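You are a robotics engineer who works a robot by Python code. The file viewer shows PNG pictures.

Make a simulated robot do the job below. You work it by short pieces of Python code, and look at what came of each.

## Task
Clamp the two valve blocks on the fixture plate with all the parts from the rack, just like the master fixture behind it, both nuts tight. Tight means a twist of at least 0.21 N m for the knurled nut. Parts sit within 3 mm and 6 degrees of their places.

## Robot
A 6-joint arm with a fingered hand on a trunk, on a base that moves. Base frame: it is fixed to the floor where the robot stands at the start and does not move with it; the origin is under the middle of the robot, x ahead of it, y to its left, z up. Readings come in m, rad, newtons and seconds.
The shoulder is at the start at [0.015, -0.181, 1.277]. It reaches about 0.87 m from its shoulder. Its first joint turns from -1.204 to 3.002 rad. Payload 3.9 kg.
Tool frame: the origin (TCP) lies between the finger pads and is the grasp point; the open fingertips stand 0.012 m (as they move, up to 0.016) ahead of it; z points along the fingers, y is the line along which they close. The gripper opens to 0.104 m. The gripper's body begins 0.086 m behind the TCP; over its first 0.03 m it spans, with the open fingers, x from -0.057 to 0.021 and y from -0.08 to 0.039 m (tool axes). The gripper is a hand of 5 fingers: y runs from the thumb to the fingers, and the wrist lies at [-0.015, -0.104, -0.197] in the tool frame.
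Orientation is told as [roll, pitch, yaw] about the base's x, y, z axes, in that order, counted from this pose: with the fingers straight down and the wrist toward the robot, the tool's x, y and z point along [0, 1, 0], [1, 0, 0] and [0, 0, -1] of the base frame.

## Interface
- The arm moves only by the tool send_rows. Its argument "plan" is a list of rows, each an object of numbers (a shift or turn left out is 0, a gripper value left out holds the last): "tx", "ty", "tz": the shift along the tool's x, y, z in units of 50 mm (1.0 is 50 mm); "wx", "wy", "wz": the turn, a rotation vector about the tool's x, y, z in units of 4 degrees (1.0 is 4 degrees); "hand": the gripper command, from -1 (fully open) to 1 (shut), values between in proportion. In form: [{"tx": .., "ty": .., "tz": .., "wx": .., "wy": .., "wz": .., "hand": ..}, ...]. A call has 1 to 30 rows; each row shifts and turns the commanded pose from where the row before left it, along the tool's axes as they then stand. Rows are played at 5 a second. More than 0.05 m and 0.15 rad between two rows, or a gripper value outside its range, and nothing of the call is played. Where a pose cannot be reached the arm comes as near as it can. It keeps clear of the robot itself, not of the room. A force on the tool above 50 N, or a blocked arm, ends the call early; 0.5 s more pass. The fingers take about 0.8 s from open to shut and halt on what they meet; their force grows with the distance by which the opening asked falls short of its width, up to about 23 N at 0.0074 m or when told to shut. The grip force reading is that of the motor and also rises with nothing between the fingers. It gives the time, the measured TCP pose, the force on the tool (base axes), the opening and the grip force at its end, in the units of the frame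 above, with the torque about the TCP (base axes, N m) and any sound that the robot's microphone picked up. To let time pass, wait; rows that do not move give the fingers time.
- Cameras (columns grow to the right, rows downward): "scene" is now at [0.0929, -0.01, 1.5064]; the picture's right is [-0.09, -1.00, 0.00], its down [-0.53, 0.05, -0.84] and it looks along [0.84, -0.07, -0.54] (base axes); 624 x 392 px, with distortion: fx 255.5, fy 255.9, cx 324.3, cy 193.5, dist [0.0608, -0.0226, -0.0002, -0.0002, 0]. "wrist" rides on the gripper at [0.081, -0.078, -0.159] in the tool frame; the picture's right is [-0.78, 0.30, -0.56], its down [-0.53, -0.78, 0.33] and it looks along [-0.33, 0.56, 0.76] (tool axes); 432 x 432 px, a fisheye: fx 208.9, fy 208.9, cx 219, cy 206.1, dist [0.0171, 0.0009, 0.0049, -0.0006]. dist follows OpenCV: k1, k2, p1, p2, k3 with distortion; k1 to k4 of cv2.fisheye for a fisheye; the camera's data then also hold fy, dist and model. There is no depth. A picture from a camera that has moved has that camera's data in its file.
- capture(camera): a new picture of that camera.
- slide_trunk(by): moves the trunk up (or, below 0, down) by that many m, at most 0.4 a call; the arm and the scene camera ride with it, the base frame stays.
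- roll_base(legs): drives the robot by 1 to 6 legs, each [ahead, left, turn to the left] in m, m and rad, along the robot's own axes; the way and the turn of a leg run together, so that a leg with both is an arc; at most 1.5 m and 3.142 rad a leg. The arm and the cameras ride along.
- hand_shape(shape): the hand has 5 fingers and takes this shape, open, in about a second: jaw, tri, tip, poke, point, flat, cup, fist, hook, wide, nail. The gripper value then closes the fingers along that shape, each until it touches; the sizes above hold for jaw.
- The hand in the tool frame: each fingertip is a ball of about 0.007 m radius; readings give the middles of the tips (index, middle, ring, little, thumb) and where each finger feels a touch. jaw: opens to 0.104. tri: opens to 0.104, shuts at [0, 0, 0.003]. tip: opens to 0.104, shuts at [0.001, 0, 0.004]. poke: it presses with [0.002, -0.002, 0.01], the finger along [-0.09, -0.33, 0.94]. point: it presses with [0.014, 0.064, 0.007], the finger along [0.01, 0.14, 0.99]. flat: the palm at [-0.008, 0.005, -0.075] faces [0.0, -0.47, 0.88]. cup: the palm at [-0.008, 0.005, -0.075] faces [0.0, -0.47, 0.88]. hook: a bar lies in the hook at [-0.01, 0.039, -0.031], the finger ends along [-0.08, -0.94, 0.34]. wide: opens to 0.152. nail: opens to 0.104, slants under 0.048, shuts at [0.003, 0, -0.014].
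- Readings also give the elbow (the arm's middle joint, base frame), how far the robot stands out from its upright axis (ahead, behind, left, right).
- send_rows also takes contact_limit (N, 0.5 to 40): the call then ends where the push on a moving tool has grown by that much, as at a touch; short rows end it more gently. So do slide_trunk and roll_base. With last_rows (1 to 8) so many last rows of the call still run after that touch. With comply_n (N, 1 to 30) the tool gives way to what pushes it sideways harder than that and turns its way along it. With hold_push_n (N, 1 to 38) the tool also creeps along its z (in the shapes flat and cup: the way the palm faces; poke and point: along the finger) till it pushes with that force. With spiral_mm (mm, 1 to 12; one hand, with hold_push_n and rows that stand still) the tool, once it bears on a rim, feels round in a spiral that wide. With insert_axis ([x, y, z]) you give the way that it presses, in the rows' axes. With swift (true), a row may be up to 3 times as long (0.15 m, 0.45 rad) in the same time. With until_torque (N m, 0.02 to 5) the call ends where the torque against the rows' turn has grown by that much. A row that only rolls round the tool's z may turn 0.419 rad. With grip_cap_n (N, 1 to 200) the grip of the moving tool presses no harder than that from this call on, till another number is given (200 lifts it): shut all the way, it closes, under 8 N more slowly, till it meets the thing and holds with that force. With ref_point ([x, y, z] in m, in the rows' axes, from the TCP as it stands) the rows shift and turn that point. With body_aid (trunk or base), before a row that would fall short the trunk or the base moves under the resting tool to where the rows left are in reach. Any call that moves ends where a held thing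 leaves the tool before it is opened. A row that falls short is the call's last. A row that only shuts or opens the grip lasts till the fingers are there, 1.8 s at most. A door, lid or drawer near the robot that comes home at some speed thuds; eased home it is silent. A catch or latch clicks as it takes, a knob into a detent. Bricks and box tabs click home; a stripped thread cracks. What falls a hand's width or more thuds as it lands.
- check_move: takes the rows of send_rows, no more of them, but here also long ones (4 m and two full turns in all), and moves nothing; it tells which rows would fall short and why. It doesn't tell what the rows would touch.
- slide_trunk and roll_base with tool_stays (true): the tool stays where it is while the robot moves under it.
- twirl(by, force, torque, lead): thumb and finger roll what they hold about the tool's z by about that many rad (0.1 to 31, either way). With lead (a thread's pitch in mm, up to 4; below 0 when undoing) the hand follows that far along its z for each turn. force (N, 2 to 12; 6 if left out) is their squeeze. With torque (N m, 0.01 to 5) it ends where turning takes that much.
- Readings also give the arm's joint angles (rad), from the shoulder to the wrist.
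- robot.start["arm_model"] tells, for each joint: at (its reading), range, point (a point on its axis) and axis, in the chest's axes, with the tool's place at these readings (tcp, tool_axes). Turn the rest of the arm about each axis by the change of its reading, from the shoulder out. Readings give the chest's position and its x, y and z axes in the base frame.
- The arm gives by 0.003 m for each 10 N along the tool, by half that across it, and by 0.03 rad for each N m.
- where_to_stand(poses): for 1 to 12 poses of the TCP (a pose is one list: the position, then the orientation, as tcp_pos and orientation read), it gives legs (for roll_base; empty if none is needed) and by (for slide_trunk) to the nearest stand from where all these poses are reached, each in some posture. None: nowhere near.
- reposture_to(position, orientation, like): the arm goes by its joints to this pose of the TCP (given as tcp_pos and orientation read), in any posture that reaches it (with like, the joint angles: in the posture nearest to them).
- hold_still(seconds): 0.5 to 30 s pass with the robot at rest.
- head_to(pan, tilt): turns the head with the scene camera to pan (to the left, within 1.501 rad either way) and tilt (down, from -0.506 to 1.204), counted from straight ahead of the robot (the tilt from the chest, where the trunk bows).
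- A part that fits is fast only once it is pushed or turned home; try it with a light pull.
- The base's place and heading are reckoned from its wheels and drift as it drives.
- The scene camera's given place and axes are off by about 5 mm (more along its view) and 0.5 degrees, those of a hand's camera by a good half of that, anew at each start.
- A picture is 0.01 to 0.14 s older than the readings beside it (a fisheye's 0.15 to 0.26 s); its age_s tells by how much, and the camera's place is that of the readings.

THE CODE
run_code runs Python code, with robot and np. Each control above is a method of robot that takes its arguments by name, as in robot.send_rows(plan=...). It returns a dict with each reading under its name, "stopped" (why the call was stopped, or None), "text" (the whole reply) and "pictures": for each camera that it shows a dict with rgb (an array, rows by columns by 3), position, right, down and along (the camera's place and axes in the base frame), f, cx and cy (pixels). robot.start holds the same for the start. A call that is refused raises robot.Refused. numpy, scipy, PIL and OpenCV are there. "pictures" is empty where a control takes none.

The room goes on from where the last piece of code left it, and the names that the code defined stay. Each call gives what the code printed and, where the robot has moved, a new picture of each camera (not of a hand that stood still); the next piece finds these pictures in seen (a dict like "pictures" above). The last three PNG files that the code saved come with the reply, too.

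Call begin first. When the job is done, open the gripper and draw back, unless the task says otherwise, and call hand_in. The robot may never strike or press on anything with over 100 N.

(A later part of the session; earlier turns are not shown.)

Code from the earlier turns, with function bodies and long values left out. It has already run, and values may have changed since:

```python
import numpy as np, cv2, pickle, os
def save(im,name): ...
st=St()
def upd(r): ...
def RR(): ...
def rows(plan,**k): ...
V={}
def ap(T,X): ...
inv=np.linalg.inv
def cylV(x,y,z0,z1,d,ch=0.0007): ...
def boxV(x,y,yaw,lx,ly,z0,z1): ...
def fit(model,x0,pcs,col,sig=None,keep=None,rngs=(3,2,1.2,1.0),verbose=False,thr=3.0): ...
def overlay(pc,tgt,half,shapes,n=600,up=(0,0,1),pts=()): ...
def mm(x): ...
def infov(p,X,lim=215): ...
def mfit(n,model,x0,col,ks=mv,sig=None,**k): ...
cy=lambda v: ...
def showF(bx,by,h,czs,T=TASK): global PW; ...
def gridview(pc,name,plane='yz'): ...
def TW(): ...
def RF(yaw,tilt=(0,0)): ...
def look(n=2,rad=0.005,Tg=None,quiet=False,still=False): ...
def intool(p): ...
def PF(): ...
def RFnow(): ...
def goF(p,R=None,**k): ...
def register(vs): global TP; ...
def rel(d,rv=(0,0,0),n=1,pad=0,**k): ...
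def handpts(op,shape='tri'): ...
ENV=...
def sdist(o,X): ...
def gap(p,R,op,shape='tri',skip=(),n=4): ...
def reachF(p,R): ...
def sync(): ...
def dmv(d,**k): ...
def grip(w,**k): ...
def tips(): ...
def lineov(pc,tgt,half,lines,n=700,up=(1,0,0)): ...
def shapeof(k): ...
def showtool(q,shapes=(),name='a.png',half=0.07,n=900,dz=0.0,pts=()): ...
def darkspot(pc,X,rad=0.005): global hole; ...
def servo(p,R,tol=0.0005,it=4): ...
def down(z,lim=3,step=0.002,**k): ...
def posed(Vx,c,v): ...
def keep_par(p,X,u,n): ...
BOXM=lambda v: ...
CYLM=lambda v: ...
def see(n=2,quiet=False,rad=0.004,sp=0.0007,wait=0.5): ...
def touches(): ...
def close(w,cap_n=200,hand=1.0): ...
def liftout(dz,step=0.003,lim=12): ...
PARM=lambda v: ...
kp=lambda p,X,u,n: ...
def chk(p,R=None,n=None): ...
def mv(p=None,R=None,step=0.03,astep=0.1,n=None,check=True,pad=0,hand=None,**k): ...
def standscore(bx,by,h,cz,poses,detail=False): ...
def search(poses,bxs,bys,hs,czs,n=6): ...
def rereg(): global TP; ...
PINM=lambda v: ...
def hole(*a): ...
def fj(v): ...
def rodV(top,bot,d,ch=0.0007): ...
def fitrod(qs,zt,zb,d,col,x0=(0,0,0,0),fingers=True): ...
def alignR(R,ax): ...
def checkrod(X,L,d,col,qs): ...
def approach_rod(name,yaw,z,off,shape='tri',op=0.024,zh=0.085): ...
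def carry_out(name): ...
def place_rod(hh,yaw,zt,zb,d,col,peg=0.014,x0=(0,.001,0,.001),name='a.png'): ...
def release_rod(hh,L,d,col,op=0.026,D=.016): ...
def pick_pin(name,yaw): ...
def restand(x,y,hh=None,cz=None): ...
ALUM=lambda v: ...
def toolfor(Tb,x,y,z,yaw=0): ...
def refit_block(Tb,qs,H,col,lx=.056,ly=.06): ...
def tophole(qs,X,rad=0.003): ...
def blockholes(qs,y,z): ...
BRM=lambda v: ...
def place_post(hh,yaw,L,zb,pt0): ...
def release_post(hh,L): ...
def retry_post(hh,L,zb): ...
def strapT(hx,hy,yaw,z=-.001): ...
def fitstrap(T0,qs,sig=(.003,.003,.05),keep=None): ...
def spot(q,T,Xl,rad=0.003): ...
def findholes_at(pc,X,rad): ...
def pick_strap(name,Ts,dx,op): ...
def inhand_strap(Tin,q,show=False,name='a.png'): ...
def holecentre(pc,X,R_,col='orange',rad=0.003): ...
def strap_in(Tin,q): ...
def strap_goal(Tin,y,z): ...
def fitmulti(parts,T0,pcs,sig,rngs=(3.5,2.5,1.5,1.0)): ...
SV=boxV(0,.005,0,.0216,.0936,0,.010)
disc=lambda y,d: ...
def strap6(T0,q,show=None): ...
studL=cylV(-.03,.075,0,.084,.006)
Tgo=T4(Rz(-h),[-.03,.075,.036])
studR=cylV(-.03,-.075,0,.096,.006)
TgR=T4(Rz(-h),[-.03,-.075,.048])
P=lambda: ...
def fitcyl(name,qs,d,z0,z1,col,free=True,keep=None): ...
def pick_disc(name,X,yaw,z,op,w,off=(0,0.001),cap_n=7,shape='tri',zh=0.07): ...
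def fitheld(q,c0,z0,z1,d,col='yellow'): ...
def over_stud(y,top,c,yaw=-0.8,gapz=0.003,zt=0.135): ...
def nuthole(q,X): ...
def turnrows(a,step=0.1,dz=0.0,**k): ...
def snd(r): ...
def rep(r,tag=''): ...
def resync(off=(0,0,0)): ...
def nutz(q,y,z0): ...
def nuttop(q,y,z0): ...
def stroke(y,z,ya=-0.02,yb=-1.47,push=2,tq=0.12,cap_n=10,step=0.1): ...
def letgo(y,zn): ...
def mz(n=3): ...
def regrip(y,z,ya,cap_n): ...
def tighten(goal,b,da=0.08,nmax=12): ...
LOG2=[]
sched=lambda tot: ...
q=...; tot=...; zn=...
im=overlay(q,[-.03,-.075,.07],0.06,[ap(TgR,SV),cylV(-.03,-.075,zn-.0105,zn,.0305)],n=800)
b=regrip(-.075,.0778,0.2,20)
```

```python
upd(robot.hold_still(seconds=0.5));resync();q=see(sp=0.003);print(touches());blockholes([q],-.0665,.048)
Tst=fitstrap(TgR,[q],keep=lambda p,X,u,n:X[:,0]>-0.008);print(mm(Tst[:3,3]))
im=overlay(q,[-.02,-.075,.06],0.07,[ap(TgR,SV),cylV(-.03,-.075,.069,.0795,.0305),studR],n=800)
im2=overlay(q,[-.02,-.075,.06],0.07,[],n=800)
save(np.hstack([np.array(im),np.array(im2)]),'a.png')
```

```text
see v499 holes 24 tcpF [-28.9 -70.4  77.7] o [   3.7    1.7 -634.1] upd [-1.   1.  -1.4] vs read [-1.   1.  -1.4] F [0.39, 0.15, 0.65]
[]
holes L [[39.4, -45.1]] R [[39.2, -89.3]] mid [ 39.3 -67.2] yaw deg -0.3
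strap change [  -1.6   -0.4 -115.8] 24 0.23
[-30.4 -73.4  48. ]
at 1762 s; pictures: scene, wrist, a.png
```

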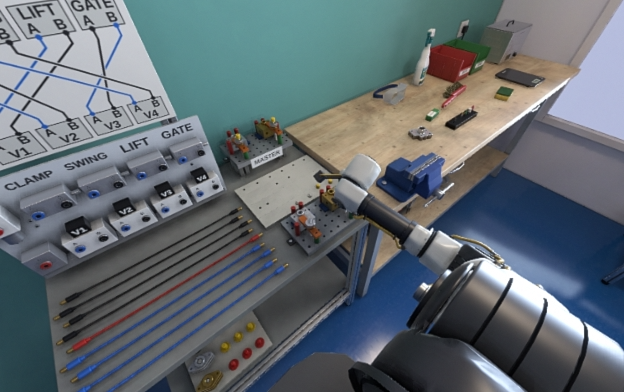

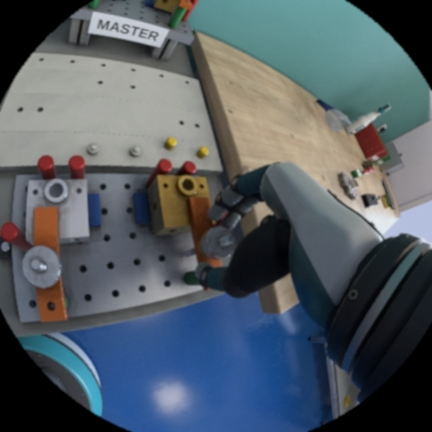

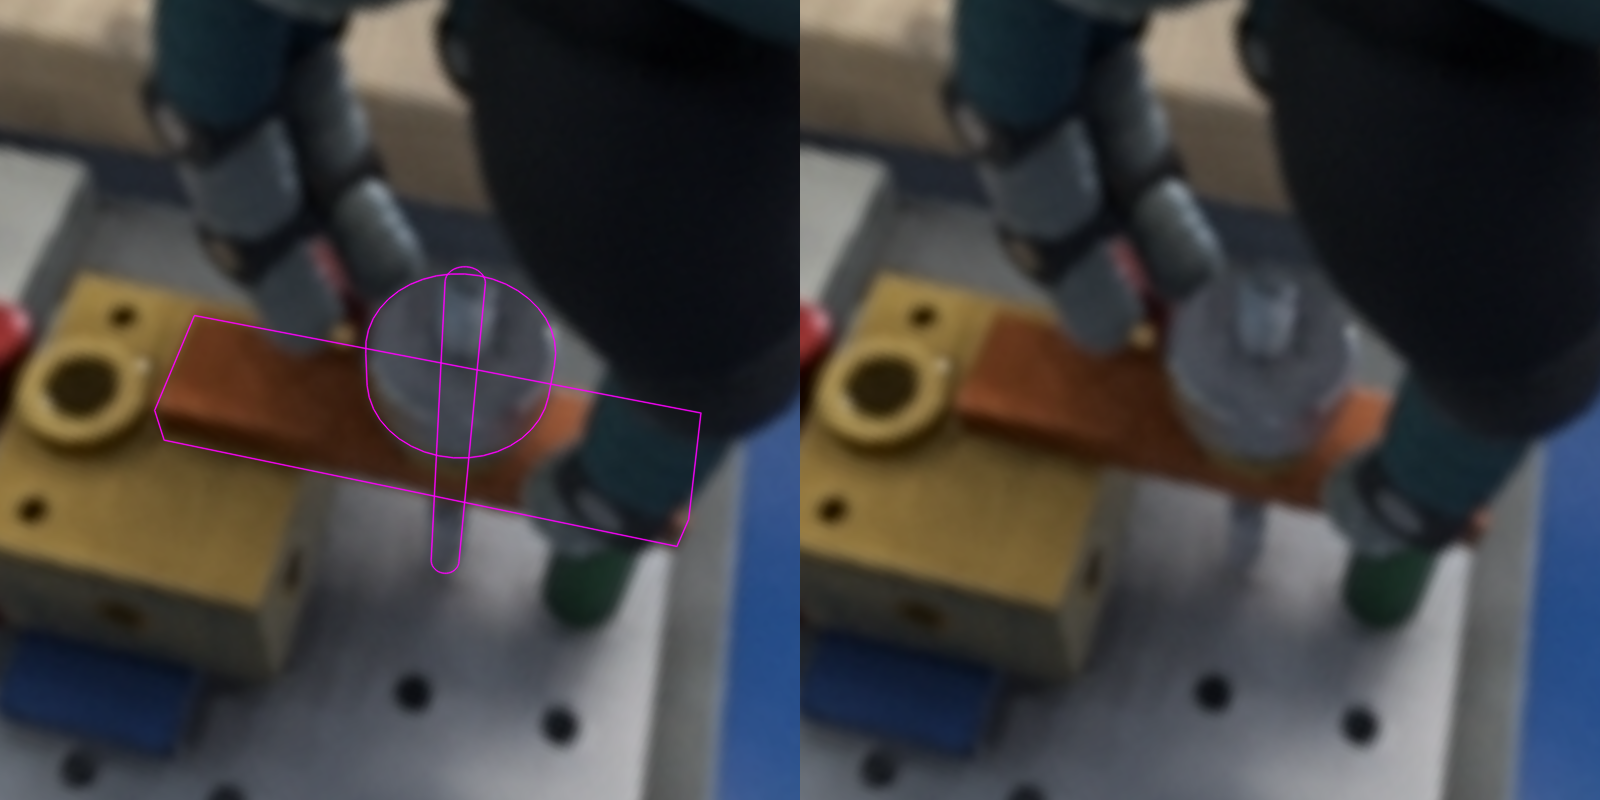

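```python
def tighten(goal,b,da=0.08,nmax=12,sgn=1):
    out=[]
    for i in range(nmax):
        r=rows(turnrows(sgn*da,0.04),ref_point=[0,0.001,0],until_torque=0.25);s_=snd(r);m=mz(2)-b
        yw=float(np.arctan2(RFnow()[1,1],RFnow()[0,1]));f=np.array(st.r['mean force'])
        print(i,'yaw',round(yw,3),'Mz',round(m,3),'f',f.tolist(),'p',mm(PF()),'op',st.r['opening'],st.r['grasp_force'],r['stopped'],s_,touches()[0][7:] if touches() else '');out.append(m)
        if np.hypot(*f[:2])>7: print('side force: opening');grip(0.04);break
        if sgn*m>goal or r['stopped'] or s_ or yw<-1.42: break
        if np.hypot(*f[:2])>2:
            d=RR().T@(np.array([f[0],f[1],0])*0.0002);rows([dict(tx=d[0]/.05,ty=d[1]/.05,tz=d[2]/.05)])
    return out
Ra=RF(-0.63);tgt=np.array([-.03,-.075,.0778])-Ra@[0,.001,0]
try: mv(tgt,Ra,step=0.003)
except Exception as e: print(str(e)[:60]);resync()
q=see(sp=0.002)
b=regrip(-.075,.0778,-0.55,20);upd(robot.hold_still(seconds=0.5))
o=tighten(0.25,b,da=0.08,nmax=11)
```

```text
see v500 holes 25 tcpF [-33.2 -77.5  77.3] o [  -1.7   -3.1 -633.8] upd [-2.4 -3.1 -0.5] vs read [-0.9 -0.7 -0.8] F [-0.1, -0.14, 0.27]
bias 0.003 closed 0.0218 14.2 [0.88, 0.19, -0.23] ['touch: [[0.0071, 0.0126, 0.0044], [-0.0068, 0.013, 0.0042], -, -, [-0.0008, -0.0147, 0.0031]]']
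0 yaw -0.633 Mz 0.003 f [-0.55, 2.06, 0.18] p [-27.9 -74.1  78.7] op 0.0195 19.8 None [] [[0.0072, 0.0121, 0.004], [-0.0073, 0.0139, 0.0041], -, -, [-0.0009, -0.0149, 0.0023]]
1 yaw -0.706 Mz 0.098 f [1.25, -1.99, 0.09] p [-29.4 -73.1  77.9] op 0.0195 19.8 None [] [[0.0078, 0.0119, 0.0045], [-0.0072, 0.0133, 0.0044], -, -, [-0.002, -0.0137, 0.003]]
2 yaw -0.783 Mz 0.172 f [0.01, 0.03, -0.13] p [-29.3 -73.2  78. ] op 0.0192 20.1 None [] [[0.0076, 0.0119, 0.004], [-0.0062, 0.0138, 0.0041], -, -, [0.0002, -0.0138, 0.003]]
3 yaw -0.866 Mz 0.177 f [1.43, -0.95, 0.11] p [-28.6 -73.   78. ] op 0.0199 19.8 None [] [[0.0061, 0.0119, 0.0039], [-0.0071, 0.014, 0.004], -, -, [0.001, -0.014, 0.0029]]
4 yaw -0.95 Mz 0.172 f [1.51, 1.63, 0.24] p [-27.5 -72.8  77.9] op 0.02 20.3 None [] [[0.0055, 0.012, 0.0038], [-0.007, 0.0141, 0.0044], -, -, [-0.0005, -0.0141, 0.0035]]
5 yaw -1.028 Mz 0.198 f [2.54, -0.65, 0.18] p [-27.2 -72.4  77.9] op 0.02 19.5 None [] [[0.0052, 0.012, 0.0037], [-0.0065, 0.0145, 0.0036], -, -, [-0.0009, -0.0148, 0.0032]]
6 yaw -1.103 Mz 0.188 f [0.66, 1.22, -0.09] p [-26.  -74.2  78.3] op 0.0198 20.5 None [] [[0.0064, 0.0116, 0.0041], [-0.0073, 0.0134, 0.0031], -, -, [-0.001, -0.0137, 0.0032]]
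7 yaw -1.181 Mz 0.198 f [1.63, -1.6, -0.22] p [-26.1 -74.2  78.3] op 0.02 19.9 None [] [[0.0059, 0.012, 0.0042], [-0.0073, 0.0139, 0.0047], -, -, [-0.0008, -0.0142, 0.0024]]
8 yaw -1.265 Mz 0.247 f [0.29, 0.32, 0.15] p [-27.9 -74.6  78.2] op 0.0196 20.4 None [] [[0.006, 0.0121, 0.0034], [-0.0067, 0.014, 0.0042], -, -, [0.0, -0.0151, 0.0035]]
9 yaw -1.35 Mz 0.072 f [3.76, -0.36, -0.14] p [-25.  -74.6  79. ] op 0.019 20.1 None [] [[0.0057, 0.0103, 0.0034], [-0.0066, 0.0137, 0.0043], -, -, [0.0026, -0.0126, 0.0032]]
10 yaw -1.431 Mz -0.038 f [7.03, -0.3, 0.14] p [-23.3 -73.6  80.4] op 0.0199 19.9 None [] [[0.0056, 0.0101, 0.0034], [-0.0078, 0.0148, 0.004], -, -, [0.0, -0.0134, 0.0024]]
side force: opening
at 1794 s; pictures: scene, wrist
```

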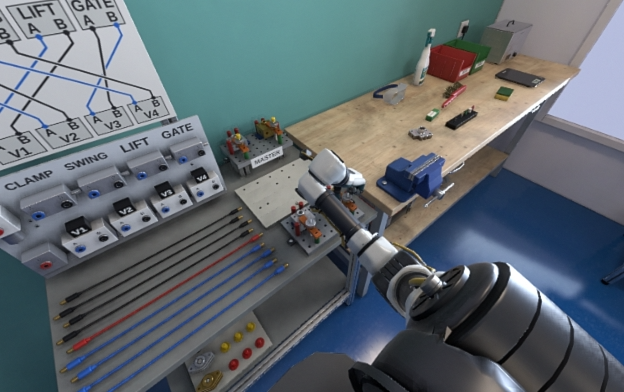

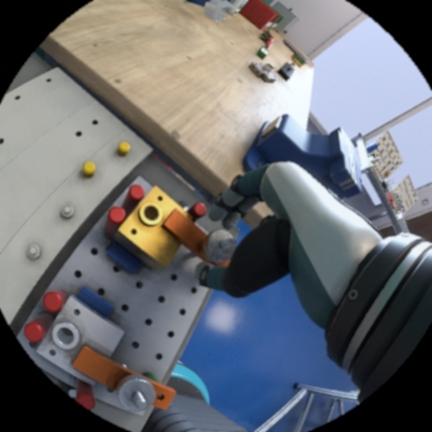

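```python
def centre(y,z,ya,off=(0.0005,0.001)):
    Ra=RF(ya);tgt=np.array([-.03,y,z])-Ra@[off[0],off[1],0]
    upd(robot.hold_still(seconds=0.5));resync();see(quiet=True,sp=0.003)
    if np.linalg.norm(st.T[:2,3]-[-.03,y])>0.003:
        rows([{}]);upd(robot.hold_still(seconds=0.5))
        d=(np.array([-.03,y,z])-st.T[:3,3])*0.5;mv(st.T[:3,3]+d,None,step=0.003,check=False) if False else dmv(d)
        resync();see(quiet=True,sp=0.003)
    for i in range(4):
        mv(tgt,Ra,astep=0.12);q=see(quiet=True,sp=0.0015);e=tgt-st.T[:3,3]
        if np.abs(e).max()<0.0007: break
    print('centred',mm(e),touches());return q
def quick(y,z,ya,a,tq=0.29,cap_n=20,step=0.08):
    centre(y,z,ya);b=mz(3)
    rows([{'hand':1.0}],grip_cap_n=cap_n);r=upd(robot.hold_still(seconds=0.5));print(' closed',r['opening'],r['grasp_force'],r['mean force'],r['moment'],touches())
    r=rows(turnrows(a,step),ref_point=[0.0005,0.001,0],until_torque=tq);m=r['moment'][2]-b
    yw=float(np.arctan2(RFnow()[1,1],RFnow()[0,1]))
    print(' turned',round(ya-yw,3),'Mz',round(m,3),'bias',round(b,3),'f',r['wrist_force'],'op',r['opening'],r['grasp_force'],r['stopped'],snd(r),touches())
    grip(0.04);return m
m=quick(-.075,.0778,-0.7,0.40)
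```

```text
centred [ 0.  -0.  -0.1] []
 closed 0.0199 13.9 [0.91, -0.48, -0.37] [-0.01, -0.08, 0.0] ['touch: [[0.0071, 0.013, 0.0044], [-0.0065, 0.0125, 0.0036], -, -, [0.0, -0.0141, 0.0033]]']
 turned 0.398 Mz 0.297 bias -0.007 f [0.8, 2.1, 0.3] op 0.0183 19.9 None [] ['touch: [[0.0078, 0.0129, 0.0034], [-0.0081, 0.0138, 0.0037], -, -, [-0.002, -0.0152, 0.0025]]']
at 1807 s; pictures: scene, wrist
```

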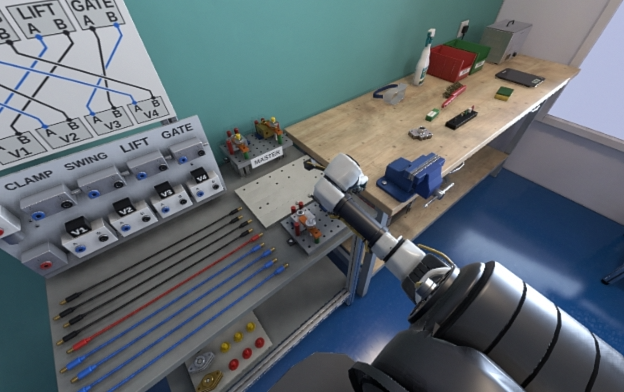

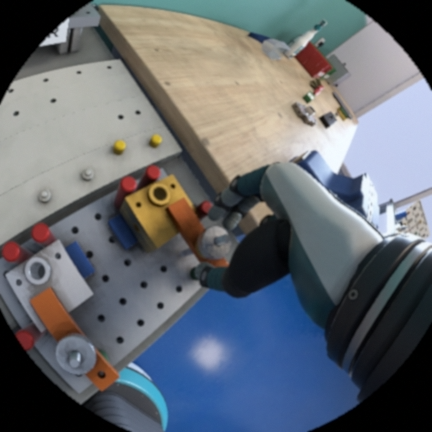

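```python
m=quick(-.075,.0778,-0.7,0.40,tq=0.31)
m=quick(-.075,.0778,-0.7,0.32,tq=0.30)
```

```text
centred [-0.5  0.2 -0. ] []
 closed 0.018 19.8 [1.96, -1.07, 0.66] [-0.04, -0.03, -0.02] ['touch: [[0.0081, 0.0118, 0.0046], [-0.0068, 0.0121, 0.0043], -, -, [0.0005, -0.0151, 0.003]]']
 turned 0.397 Mz 0.297 bias -0.017 f [4.0, 0.5, 0.5] op 0.0179 20.0 None [] ['touch: [[0.0068, 0.0109, 0.004], [-0.0073, 0.0139, 0.0051], -, -, [-0.0039, -0.0149, 0.0021]]']
centred [-0.4 -0.2 -0.1] []
 closed 0.0189 19.7 [0.69, -1.99, 0.02] [-0.05, -0.01, -0.1] ['touch: [[0.0075, 0.013, 0.0044], [-0.0062, 0.0126, 0.0036], -, -, [-0.0004, -0.015, 0.003]]']
 turned 0.309 Mz 0.243 bias -0.013 f [2.9, 1.7, 0.3] op 0.019 19.7 None [] ['touch: [[0.0058, 0.012, 0.0037], [-0.0059, 0.0131, 0.0042], -, -, [-0.0039, -0.0145, 0.0017]]']
at 1830 s; pictures: scene, wrist
```

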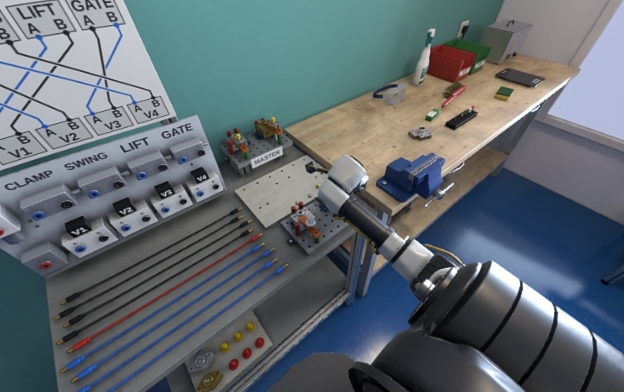

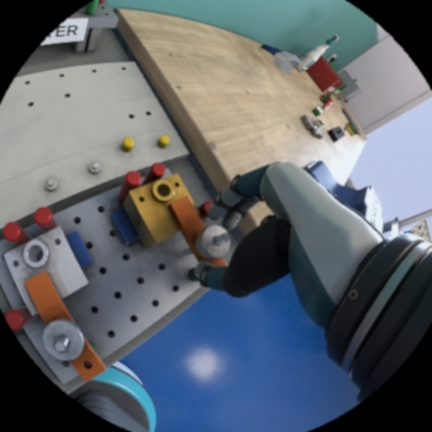

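```python
centre(-.075,.079,-0.9)
dmv([0,0,0.02]);mv([-.031,-.074,.14],-0.9,step=0.012)
ENV['nR']=('c',-.03,-.075,.031,.063,.080)
qs=[]
for p_,yw in (([-.03,-.09,.14],-0.9),([-.01,-.13,.15],-0.8),([-.04,-.10,.14],-1.4),([-.04,0,.14],-1.3),([0.0,-.02,.14],-0.8)):
    mv(p_,yw);q=see();qs.append(q)
QS=qs
blockholes(qs[:3],-.0665,.048);blockholes(qs,.0665,.036)
kpS=lambda p,X,u,n:(np.abs(X[:,0]+.03)>0.02)
Tst=fitstrap(TgR,qs[:3],keep=kpS);print('R',mm(Tst[:3,3]))
Tst2=fitstrap(Tgo,qs[2:],keep=kpS);print('L',mm(Tst2[:3,3]))
ims=[np.array(overlay(q,[-.005,-.075,.05],0.075,[ap(TgR,SV),boxV(.0235,-.0665,0,.056,.06,.01,.048)],n=620)) for q in qs[:3]]
ims+=[np.array(overlay(q,[-.005,.075,.04],0.075,[ap(Tgo,SV),boxV(.0235,.0665,0,.056,.06,.01,.036)],n=620)) for q in qs[2:]]
save(np.vstack([np.hstack(ims[:3]),np.hstack(ims[3:])]),'a.png')
```

```text
centred [ 0.2 -0.4  0.1] []
see v515 holes 22 tcpF [-29.7 -91.2 140.5] o [  -1.6   -0.  -898. ] upd [ 0.3 -1.2  0.5] vs read [-1.1 -1.   0.3] F [0.02, 0.29, -0.35]
see v516 holes 23 tcpF [ -10.1 -130.   150.9] o [   1.1   -1.8 -800.8] upd [-0.1 -0.   0.9] vs read [-1.5  0.3 -1.1] F [0.38, -0.12, -0.08]
see v517 holes 18 tcpF [-40.1 -99.5 138.7] o [   -1.3     0.6 -1400.4] upd [-0.1  0.5 -1.3] vs read [-1.5  0.5  0.5] F [-0.08, -0.07, 0.48]
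see v518 holes 24 tcpF [-40.9   0.1 138.7] o [    2.7     0.3 -1297.3] upd [-0.9  0.1 -1.3] vs read [-0.7 -0.5  0.8] F [0.21, 0.07, -0.06]
see v519 holes 29 tcpF [  1.3 -19.7 142.2] o [   4.7   -0.8 -803.7] upd [1.3 0.3 2.2] vs read [-1.1  0.3 -0.3] F [0.14, -0.01, -0.2]
holes L [[39.4, -45.7], [39.2, -45.5], [39.2, -45.3]] R [[38.6, -89.7], [39.0, -89.7], [38.8, -89.5]] mid [ 39.  -67.6] yaw deg -0.6
holes L [[40.0, 86.9], [36.4, 89.9], [39.6, 87.1], [39.6, 86.9], [39.4, 86.9]] R [[39.6, 42.5], [39.8, 42.7], [39.6, 42.5], [39.8, 42.7], [39.8, 42.9]] mid [39.4 65.1] yaw deg 0.9
strap change [  0.8  -0.5 -50.4] 222 0.52
R [-30.5 -75.8  48. ]
strap change [ -0.   -0.8 -32.4] 384 0.22
L [-30.8  75.   36. ]
at 1842 s; pictures: scene, wrist, a.png
```

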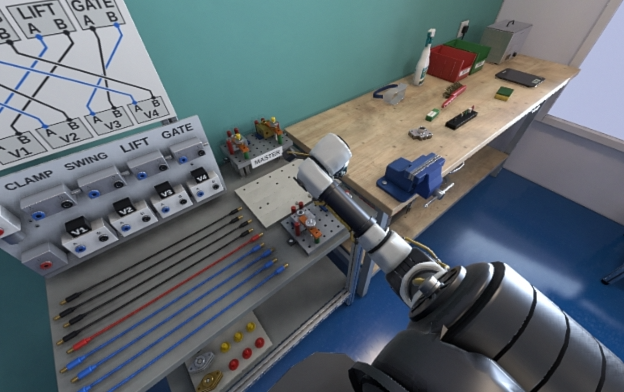

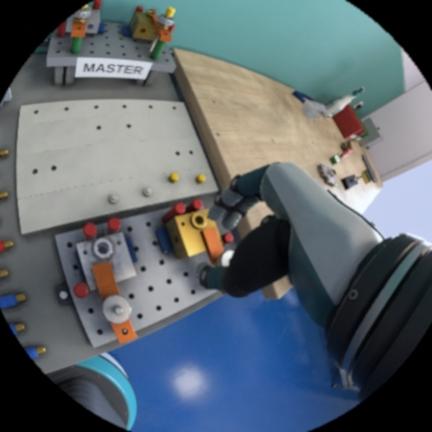

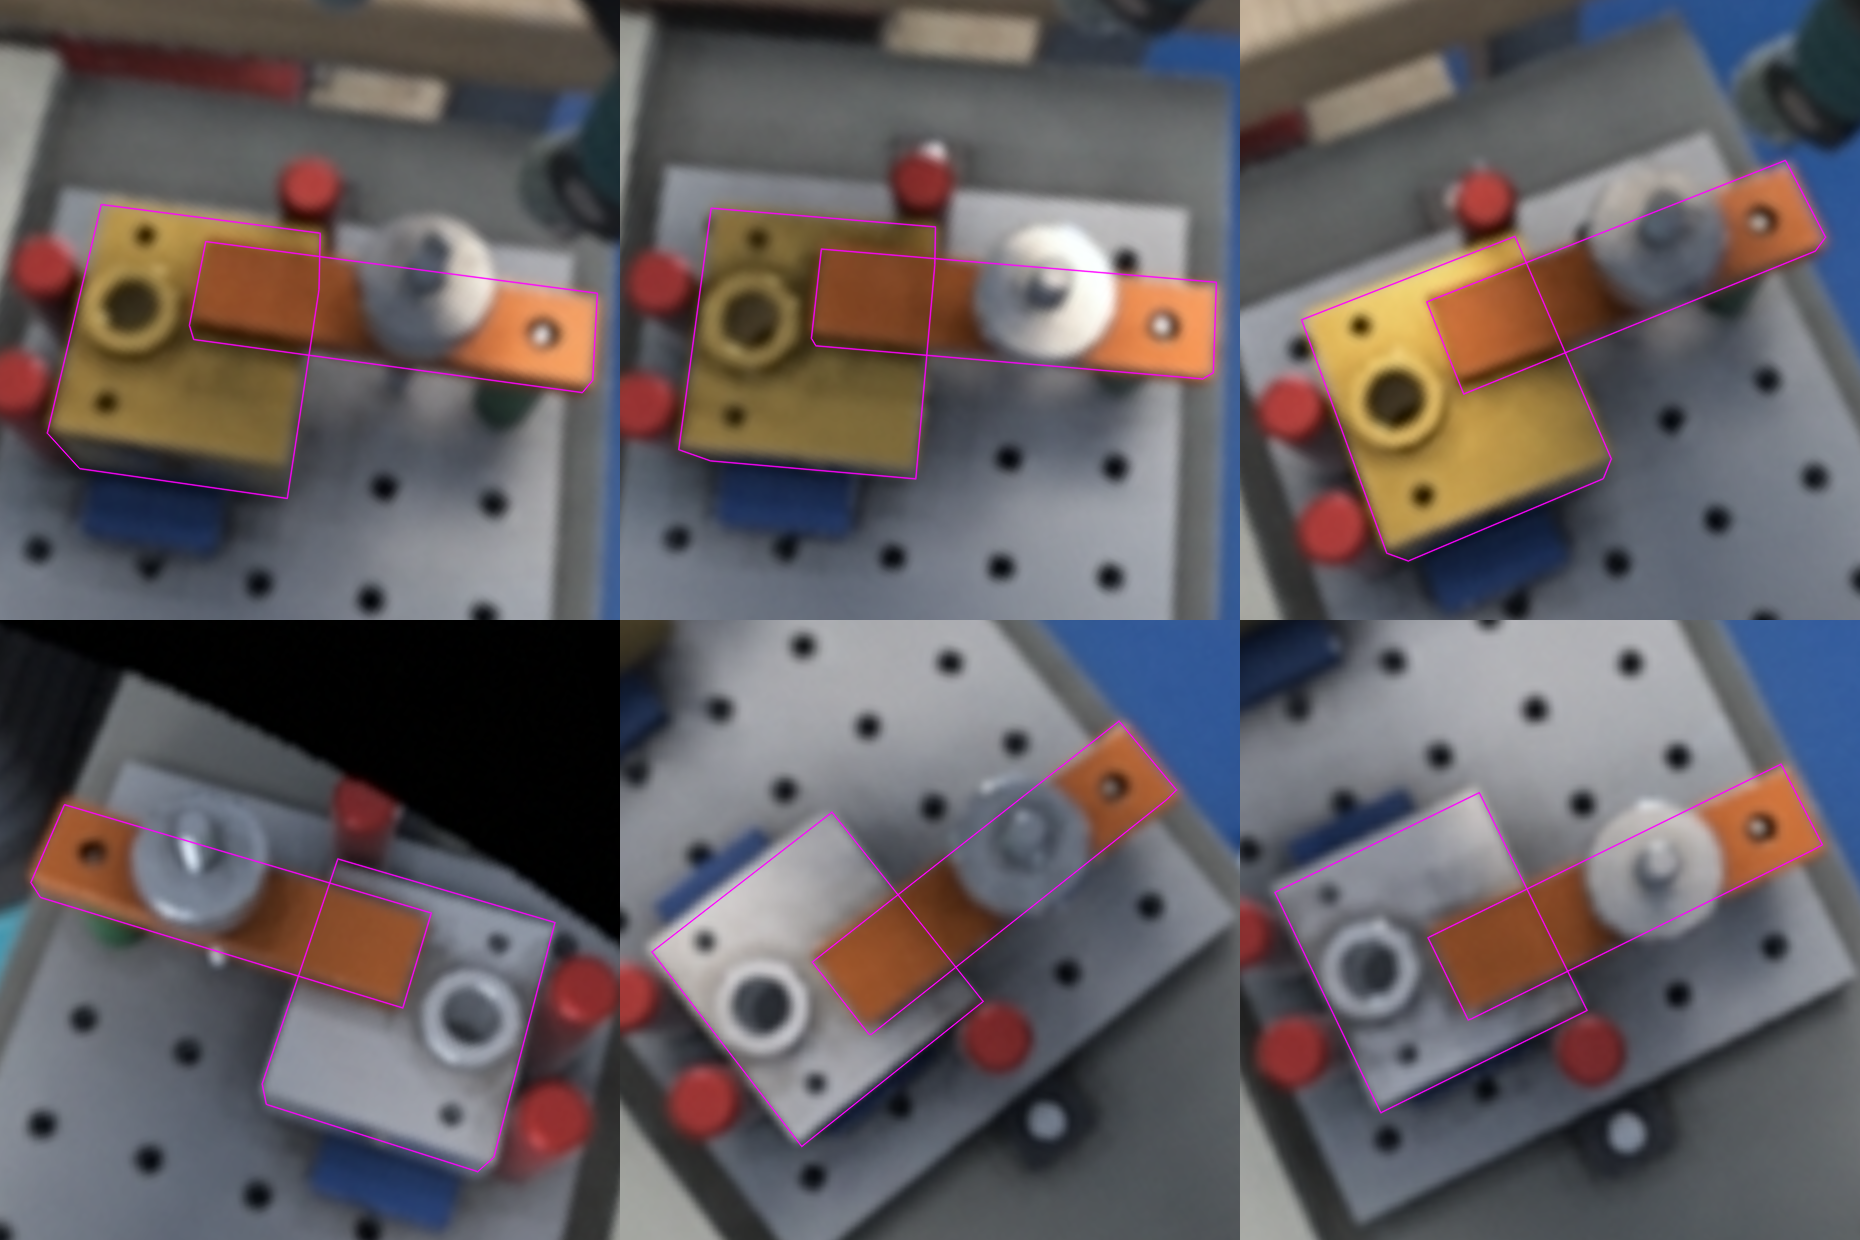

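```python
mv([.07,-.06,.13],-0.7);mv([.1257,-.0805,.09],-0.6);q=see();grip(0.024)
mv([.1257,-.0805,.06],-0.6,step=0.012);q2=see()
cq=[q,q2,QS[0],QS[1],QS[4],V['v288']]
vc0,s0=fitcyl('cap0',cq,.015,-.001,.014,'yellow');vc1,s1=fitcyl('cap1',[QS[0],QS[1],QS[2],QS[4],V['v288'],V['v316']],.015,-.001,.014,'yellow')
ia=np.array(overlay(QS[1],[.12,-.107,.005],0.05,[s0,s1],n=800))
a=pick_disc('cap0',vc0[:2],-0.6,.0122,.024,.015,off=(0,0.0015),zh=0.055)
save(np.hstack([ia,np.array(showtool(a,[s0],name=None,half=0.04,n=800))]),'a.png')
```

```text
see v520 holes 32 tcpF [125.  -80.6  88.7] o [  -3.6   -0.7 -597.5] upd [-0.7 -0.1 -1.3] vs read [-0.7  0.9  0.4] F [0.35, 0.23, 0.37]
see v521 holes 26 tcpF [125.7 -80.6  60.8] o [  -3.7   -1.1 -597.6] upd [-0.  -0.1  0.8] vs read [-2.2  1.1 -0.7] F [0.23, -0.03, -0.06]
cap0 [125.8 -80.4   9.5  11.8  13.4] 169 0.21
cap1 [ 116.4 -133.3    0.4   12.    12.5] 154 0.22
gap (19.4, 'p45', 'thumb')
down -> [126.1 -80.8  12.8] F [-0.29, -0.27, 0.38] M [0.0, -0.01, 0.03] []
see v525 holes 14 tcpF [125.5 -79.9  11.5] o [  -4.6    2.2 -597. ] upd [ 0.5 -0.5 -0.7] vs read [-0.7  0.8 -1.6] F [-0.04, 0.04, 0.49]
['touch: [[0.0136, 0.0202, 0.012], -, -, -, -]']
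see v526 holes 16 tcpF [124.8 -80.4  12.5] o [  -4.4    2.4 -596.7] upd [ 0.2 -0.8  0.3] vs read [-1.  -0.1  0.3] F [0.13, 0.0, -0.17]
at 1857 s; pictures: scene, wrist, a.png
```

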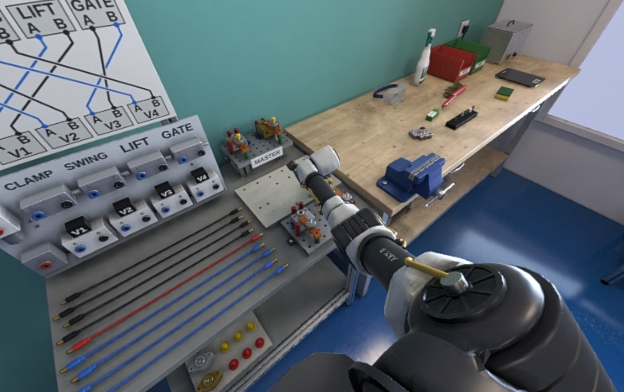

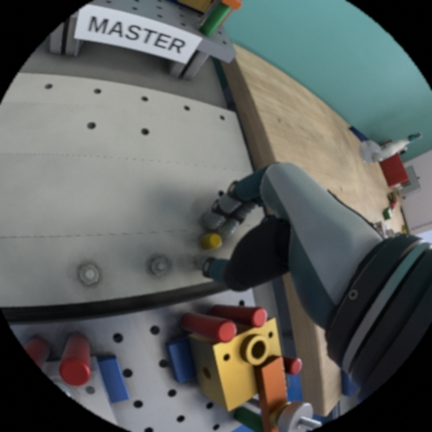

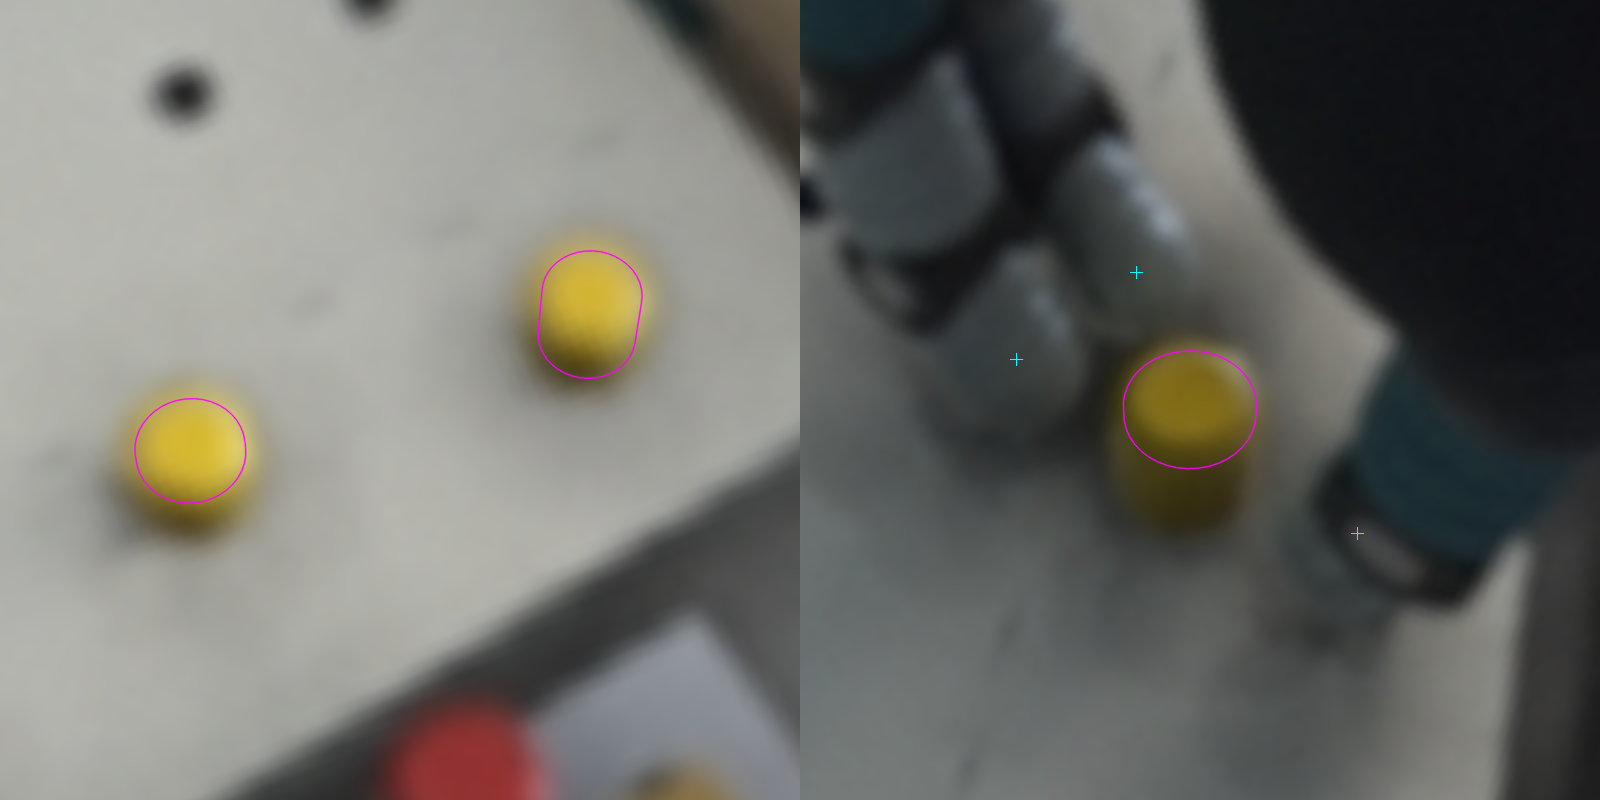

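```python
close(0.015,cap_n=6);pk=see(sp=0.0012)
liftout(0.010);dmv([0,0,0.025]);a2=see();print(touches());ENV.pop('cap0')
c0=ap(inv(pk['TF']),[vc0[0],vc0[1],-.001]);print('underside in tool at pick',mm(c0))
b0,ax0,sh0=fitrod([pk],c0[2]-.015,c0[2],.014,'yellow',x0=(c0[0],c0[1],c0[0],c0[1]))
b1,ax1,sh1=fitrod([a2],c0[2]-.015,c0[2],.014,'yellow',x0=(c0[0],c0[1],c0[0],c0[1]))
ref=cylV(c0[0],c0[1],c0[2]-.015,c0[2],.0145)
save(np.hstack([np.array(overlay(intool(x),[0,0,.004],0.03,[ref],n=800,up=(0,0,-1))) for x in (pk,a2)]),'a.png')
```

```text
closed op 0.0121 g 5.8 F [-0.12, 0.04, -0.17] M [-0.02, 0.0, 0.02] ['touch: [[0.0051, 0.0076, 0.0022], [-0.0043, 0.0089, 0.0016], -, -, [0.0012, -0.0049, 0.0002]]'] [[8.7, 13.0, 4.5], [-9.6, 11.3, 3.2], [1.0, -11.9, 1.8]]
see v527 holes 15 tcpF [124.8 -80.4  12.5] o [  -4.3    2.5 -596.8] upd [-0.  -0.1  0. ] vs read [-1.1 -0.2  0.4] F [0.02, 0.16, 0.35]
  z 15.5 [-0.17 -0.24  0.49] 0.0088;  z 18.5 [-0.26  0.23 -0.07] 0.0087;  z 21.5 [ 0.42 -0.2  -0.21] 0.0087;
see v528 holes 23 tcpF [124.8 -80.4  46.4] o [  -4.4    2.7 -596.9] upd [ 0.   0.1 -0.1] vs read [-0.5  1.2 -0.3] F [0.09, -0.33, 0.04]
['touch: [[0.0064, 0.0082, 0.0033], [-0.0051, 0.0066, 0.0029], -, -, [-0.0006, -0.0048, 0.0019]]']
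underside in tool at pick [ 0.7  0.9 13.5]
rod top [0.3 2.3] bottom [0.1 2.9] tilt deg [-0.7  2.1] 29 0.16
rod top [0.9 1.9] bottom [-0.2  2.9] tilt deg [-4.3  4. ] 31 0.23
at 1863 s; pictures: scene, wrist, a.png
```

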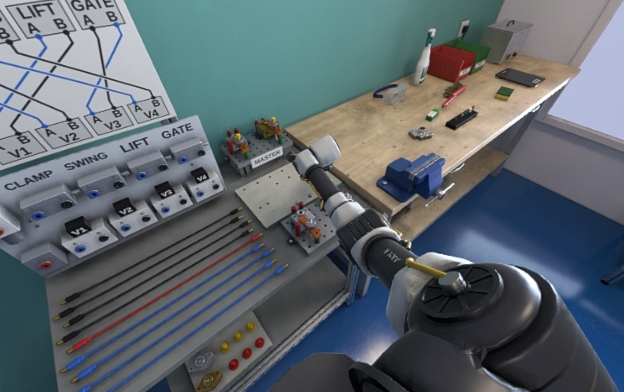

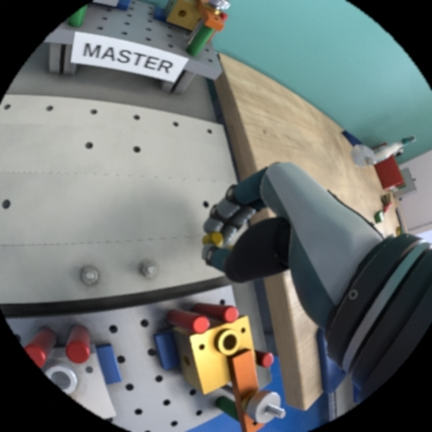

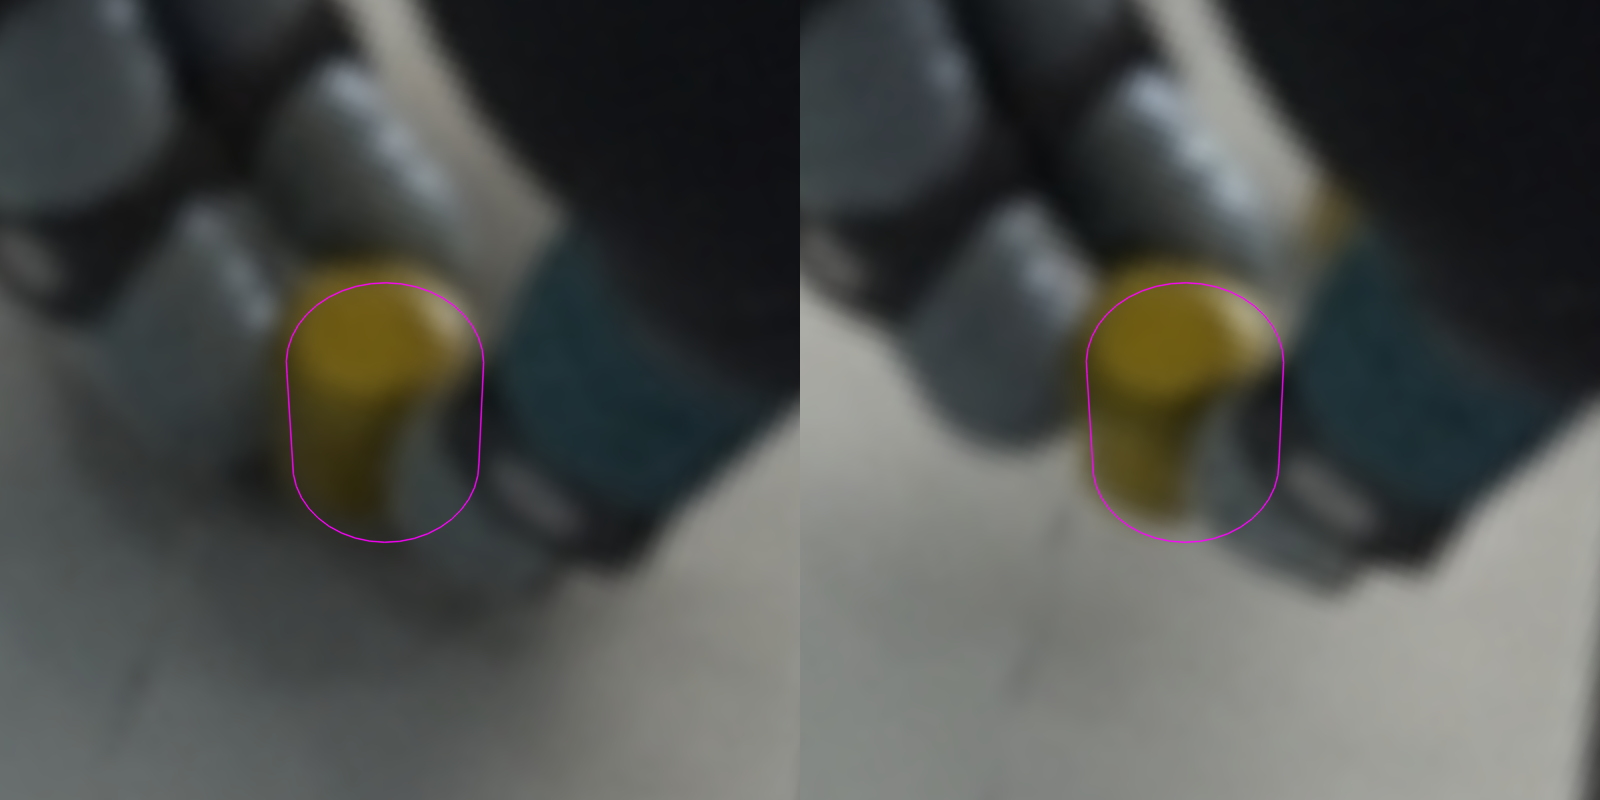

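```python
cc=np.array([.0004,.0023,.0135])
q,p,R=over_stud(.075,.084,cc,yaw=-0.8,zt=0.14);print(touches(),st.r['opening'])
b1,ax1,sh1=fitrod([q],cc[2]-.015,cc[2],.014,'yellow',x0=(cc[0],cc[1],cc[0],cc[1]))
sh=ap(q['TF'],cylV(cc[0],cc[1],cc[2]-.015,cc[2],.0145))
im2=overlay(q,[-.03,.075,.088],0.035,[studL,sh],n=800)
im3=overlay(q,[-.03,.075,.088],0.035,[],n=800)
save(np.hstack([np.array(im2),np.array(im3)]),'a.png')
```

```text
servo 2 pnp 12 err [-0.1 -0.4 -0.1] rot [-0.4  0.6 -0.3]
['touch: [[0.005, 0.0084, 0.0018], [-0.0048, 0.0068, 0.0024], -, -, [-0.0001, -0.0047, 0.002]]'] 0.0089
rod top [-0.3  2.5] bottom [-0.3  2.4] tilt deg [-0.1 -0.3] 34 0.18
at 1872 s; pictures: scene, wrist, a.png
```

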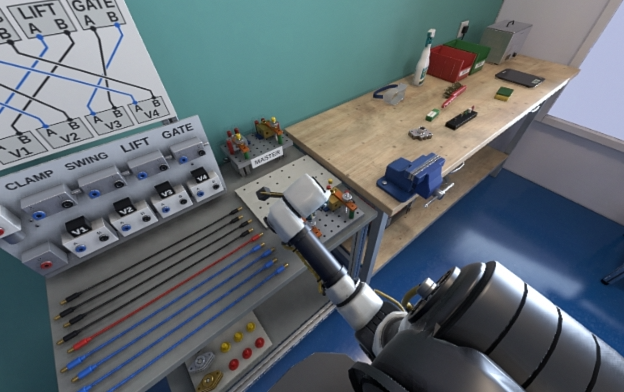

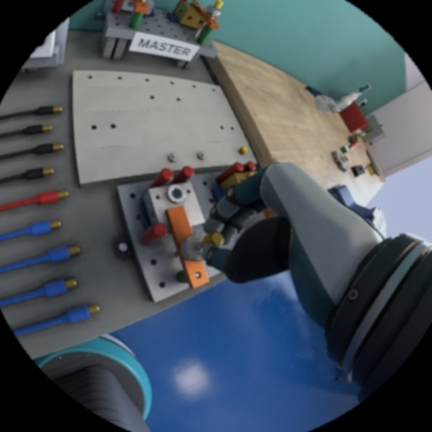

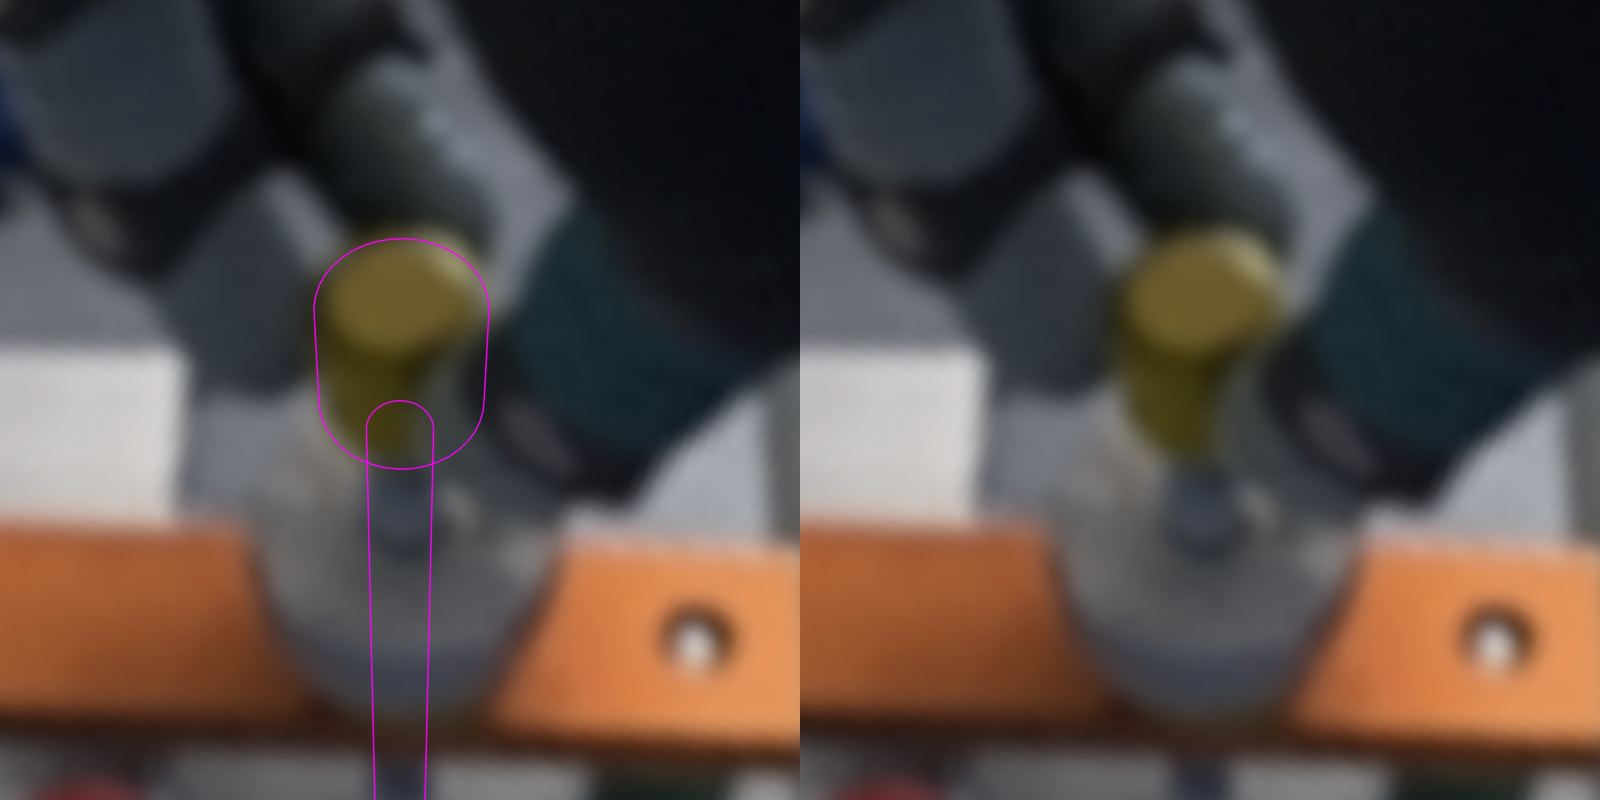

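```python
r=down(.083,2,step=0.0012);q=see();print(touches(),st.r['opening'],snd(r))
sh=cylV(-.03,.075,.0725,.0875,.0145)
im2=overlay(q,[-.03,.075,.080],0.035,[sh],n=800)
im3=overlay(q,[-.03,.075,.080],0.035,[],n=800)
save(np.hstack([np.array(im2),np.array(im3)]),'a.png')
```

```text
STOPPED: stopped in row 13: the force on the tool changed by as much as was ask at [-31.2  75.8  88. ]
down -> [-31.1  75.4  88.3] F [-0.64, 1.33, -0.35] M [0.01, -0.01, 0.0] []
see v533 holes 11 tcpF [-31.7  75.4  88.2] o [  -3.1   -0.4 -800.3] upd [-0.6 -0.5  0.2] vs read [-0.6  0.  -0.2] F [-0.63, 1.98, -0.62]
['touch: [[0.0045, 0.007, 0.0039], [-0.0048, 0.0069, 0.0019], -, -, [0.0, -0.0065, 0.002]]'] 0.0087 []
at 1876 s; pictures: scene, wrist, a.png
```

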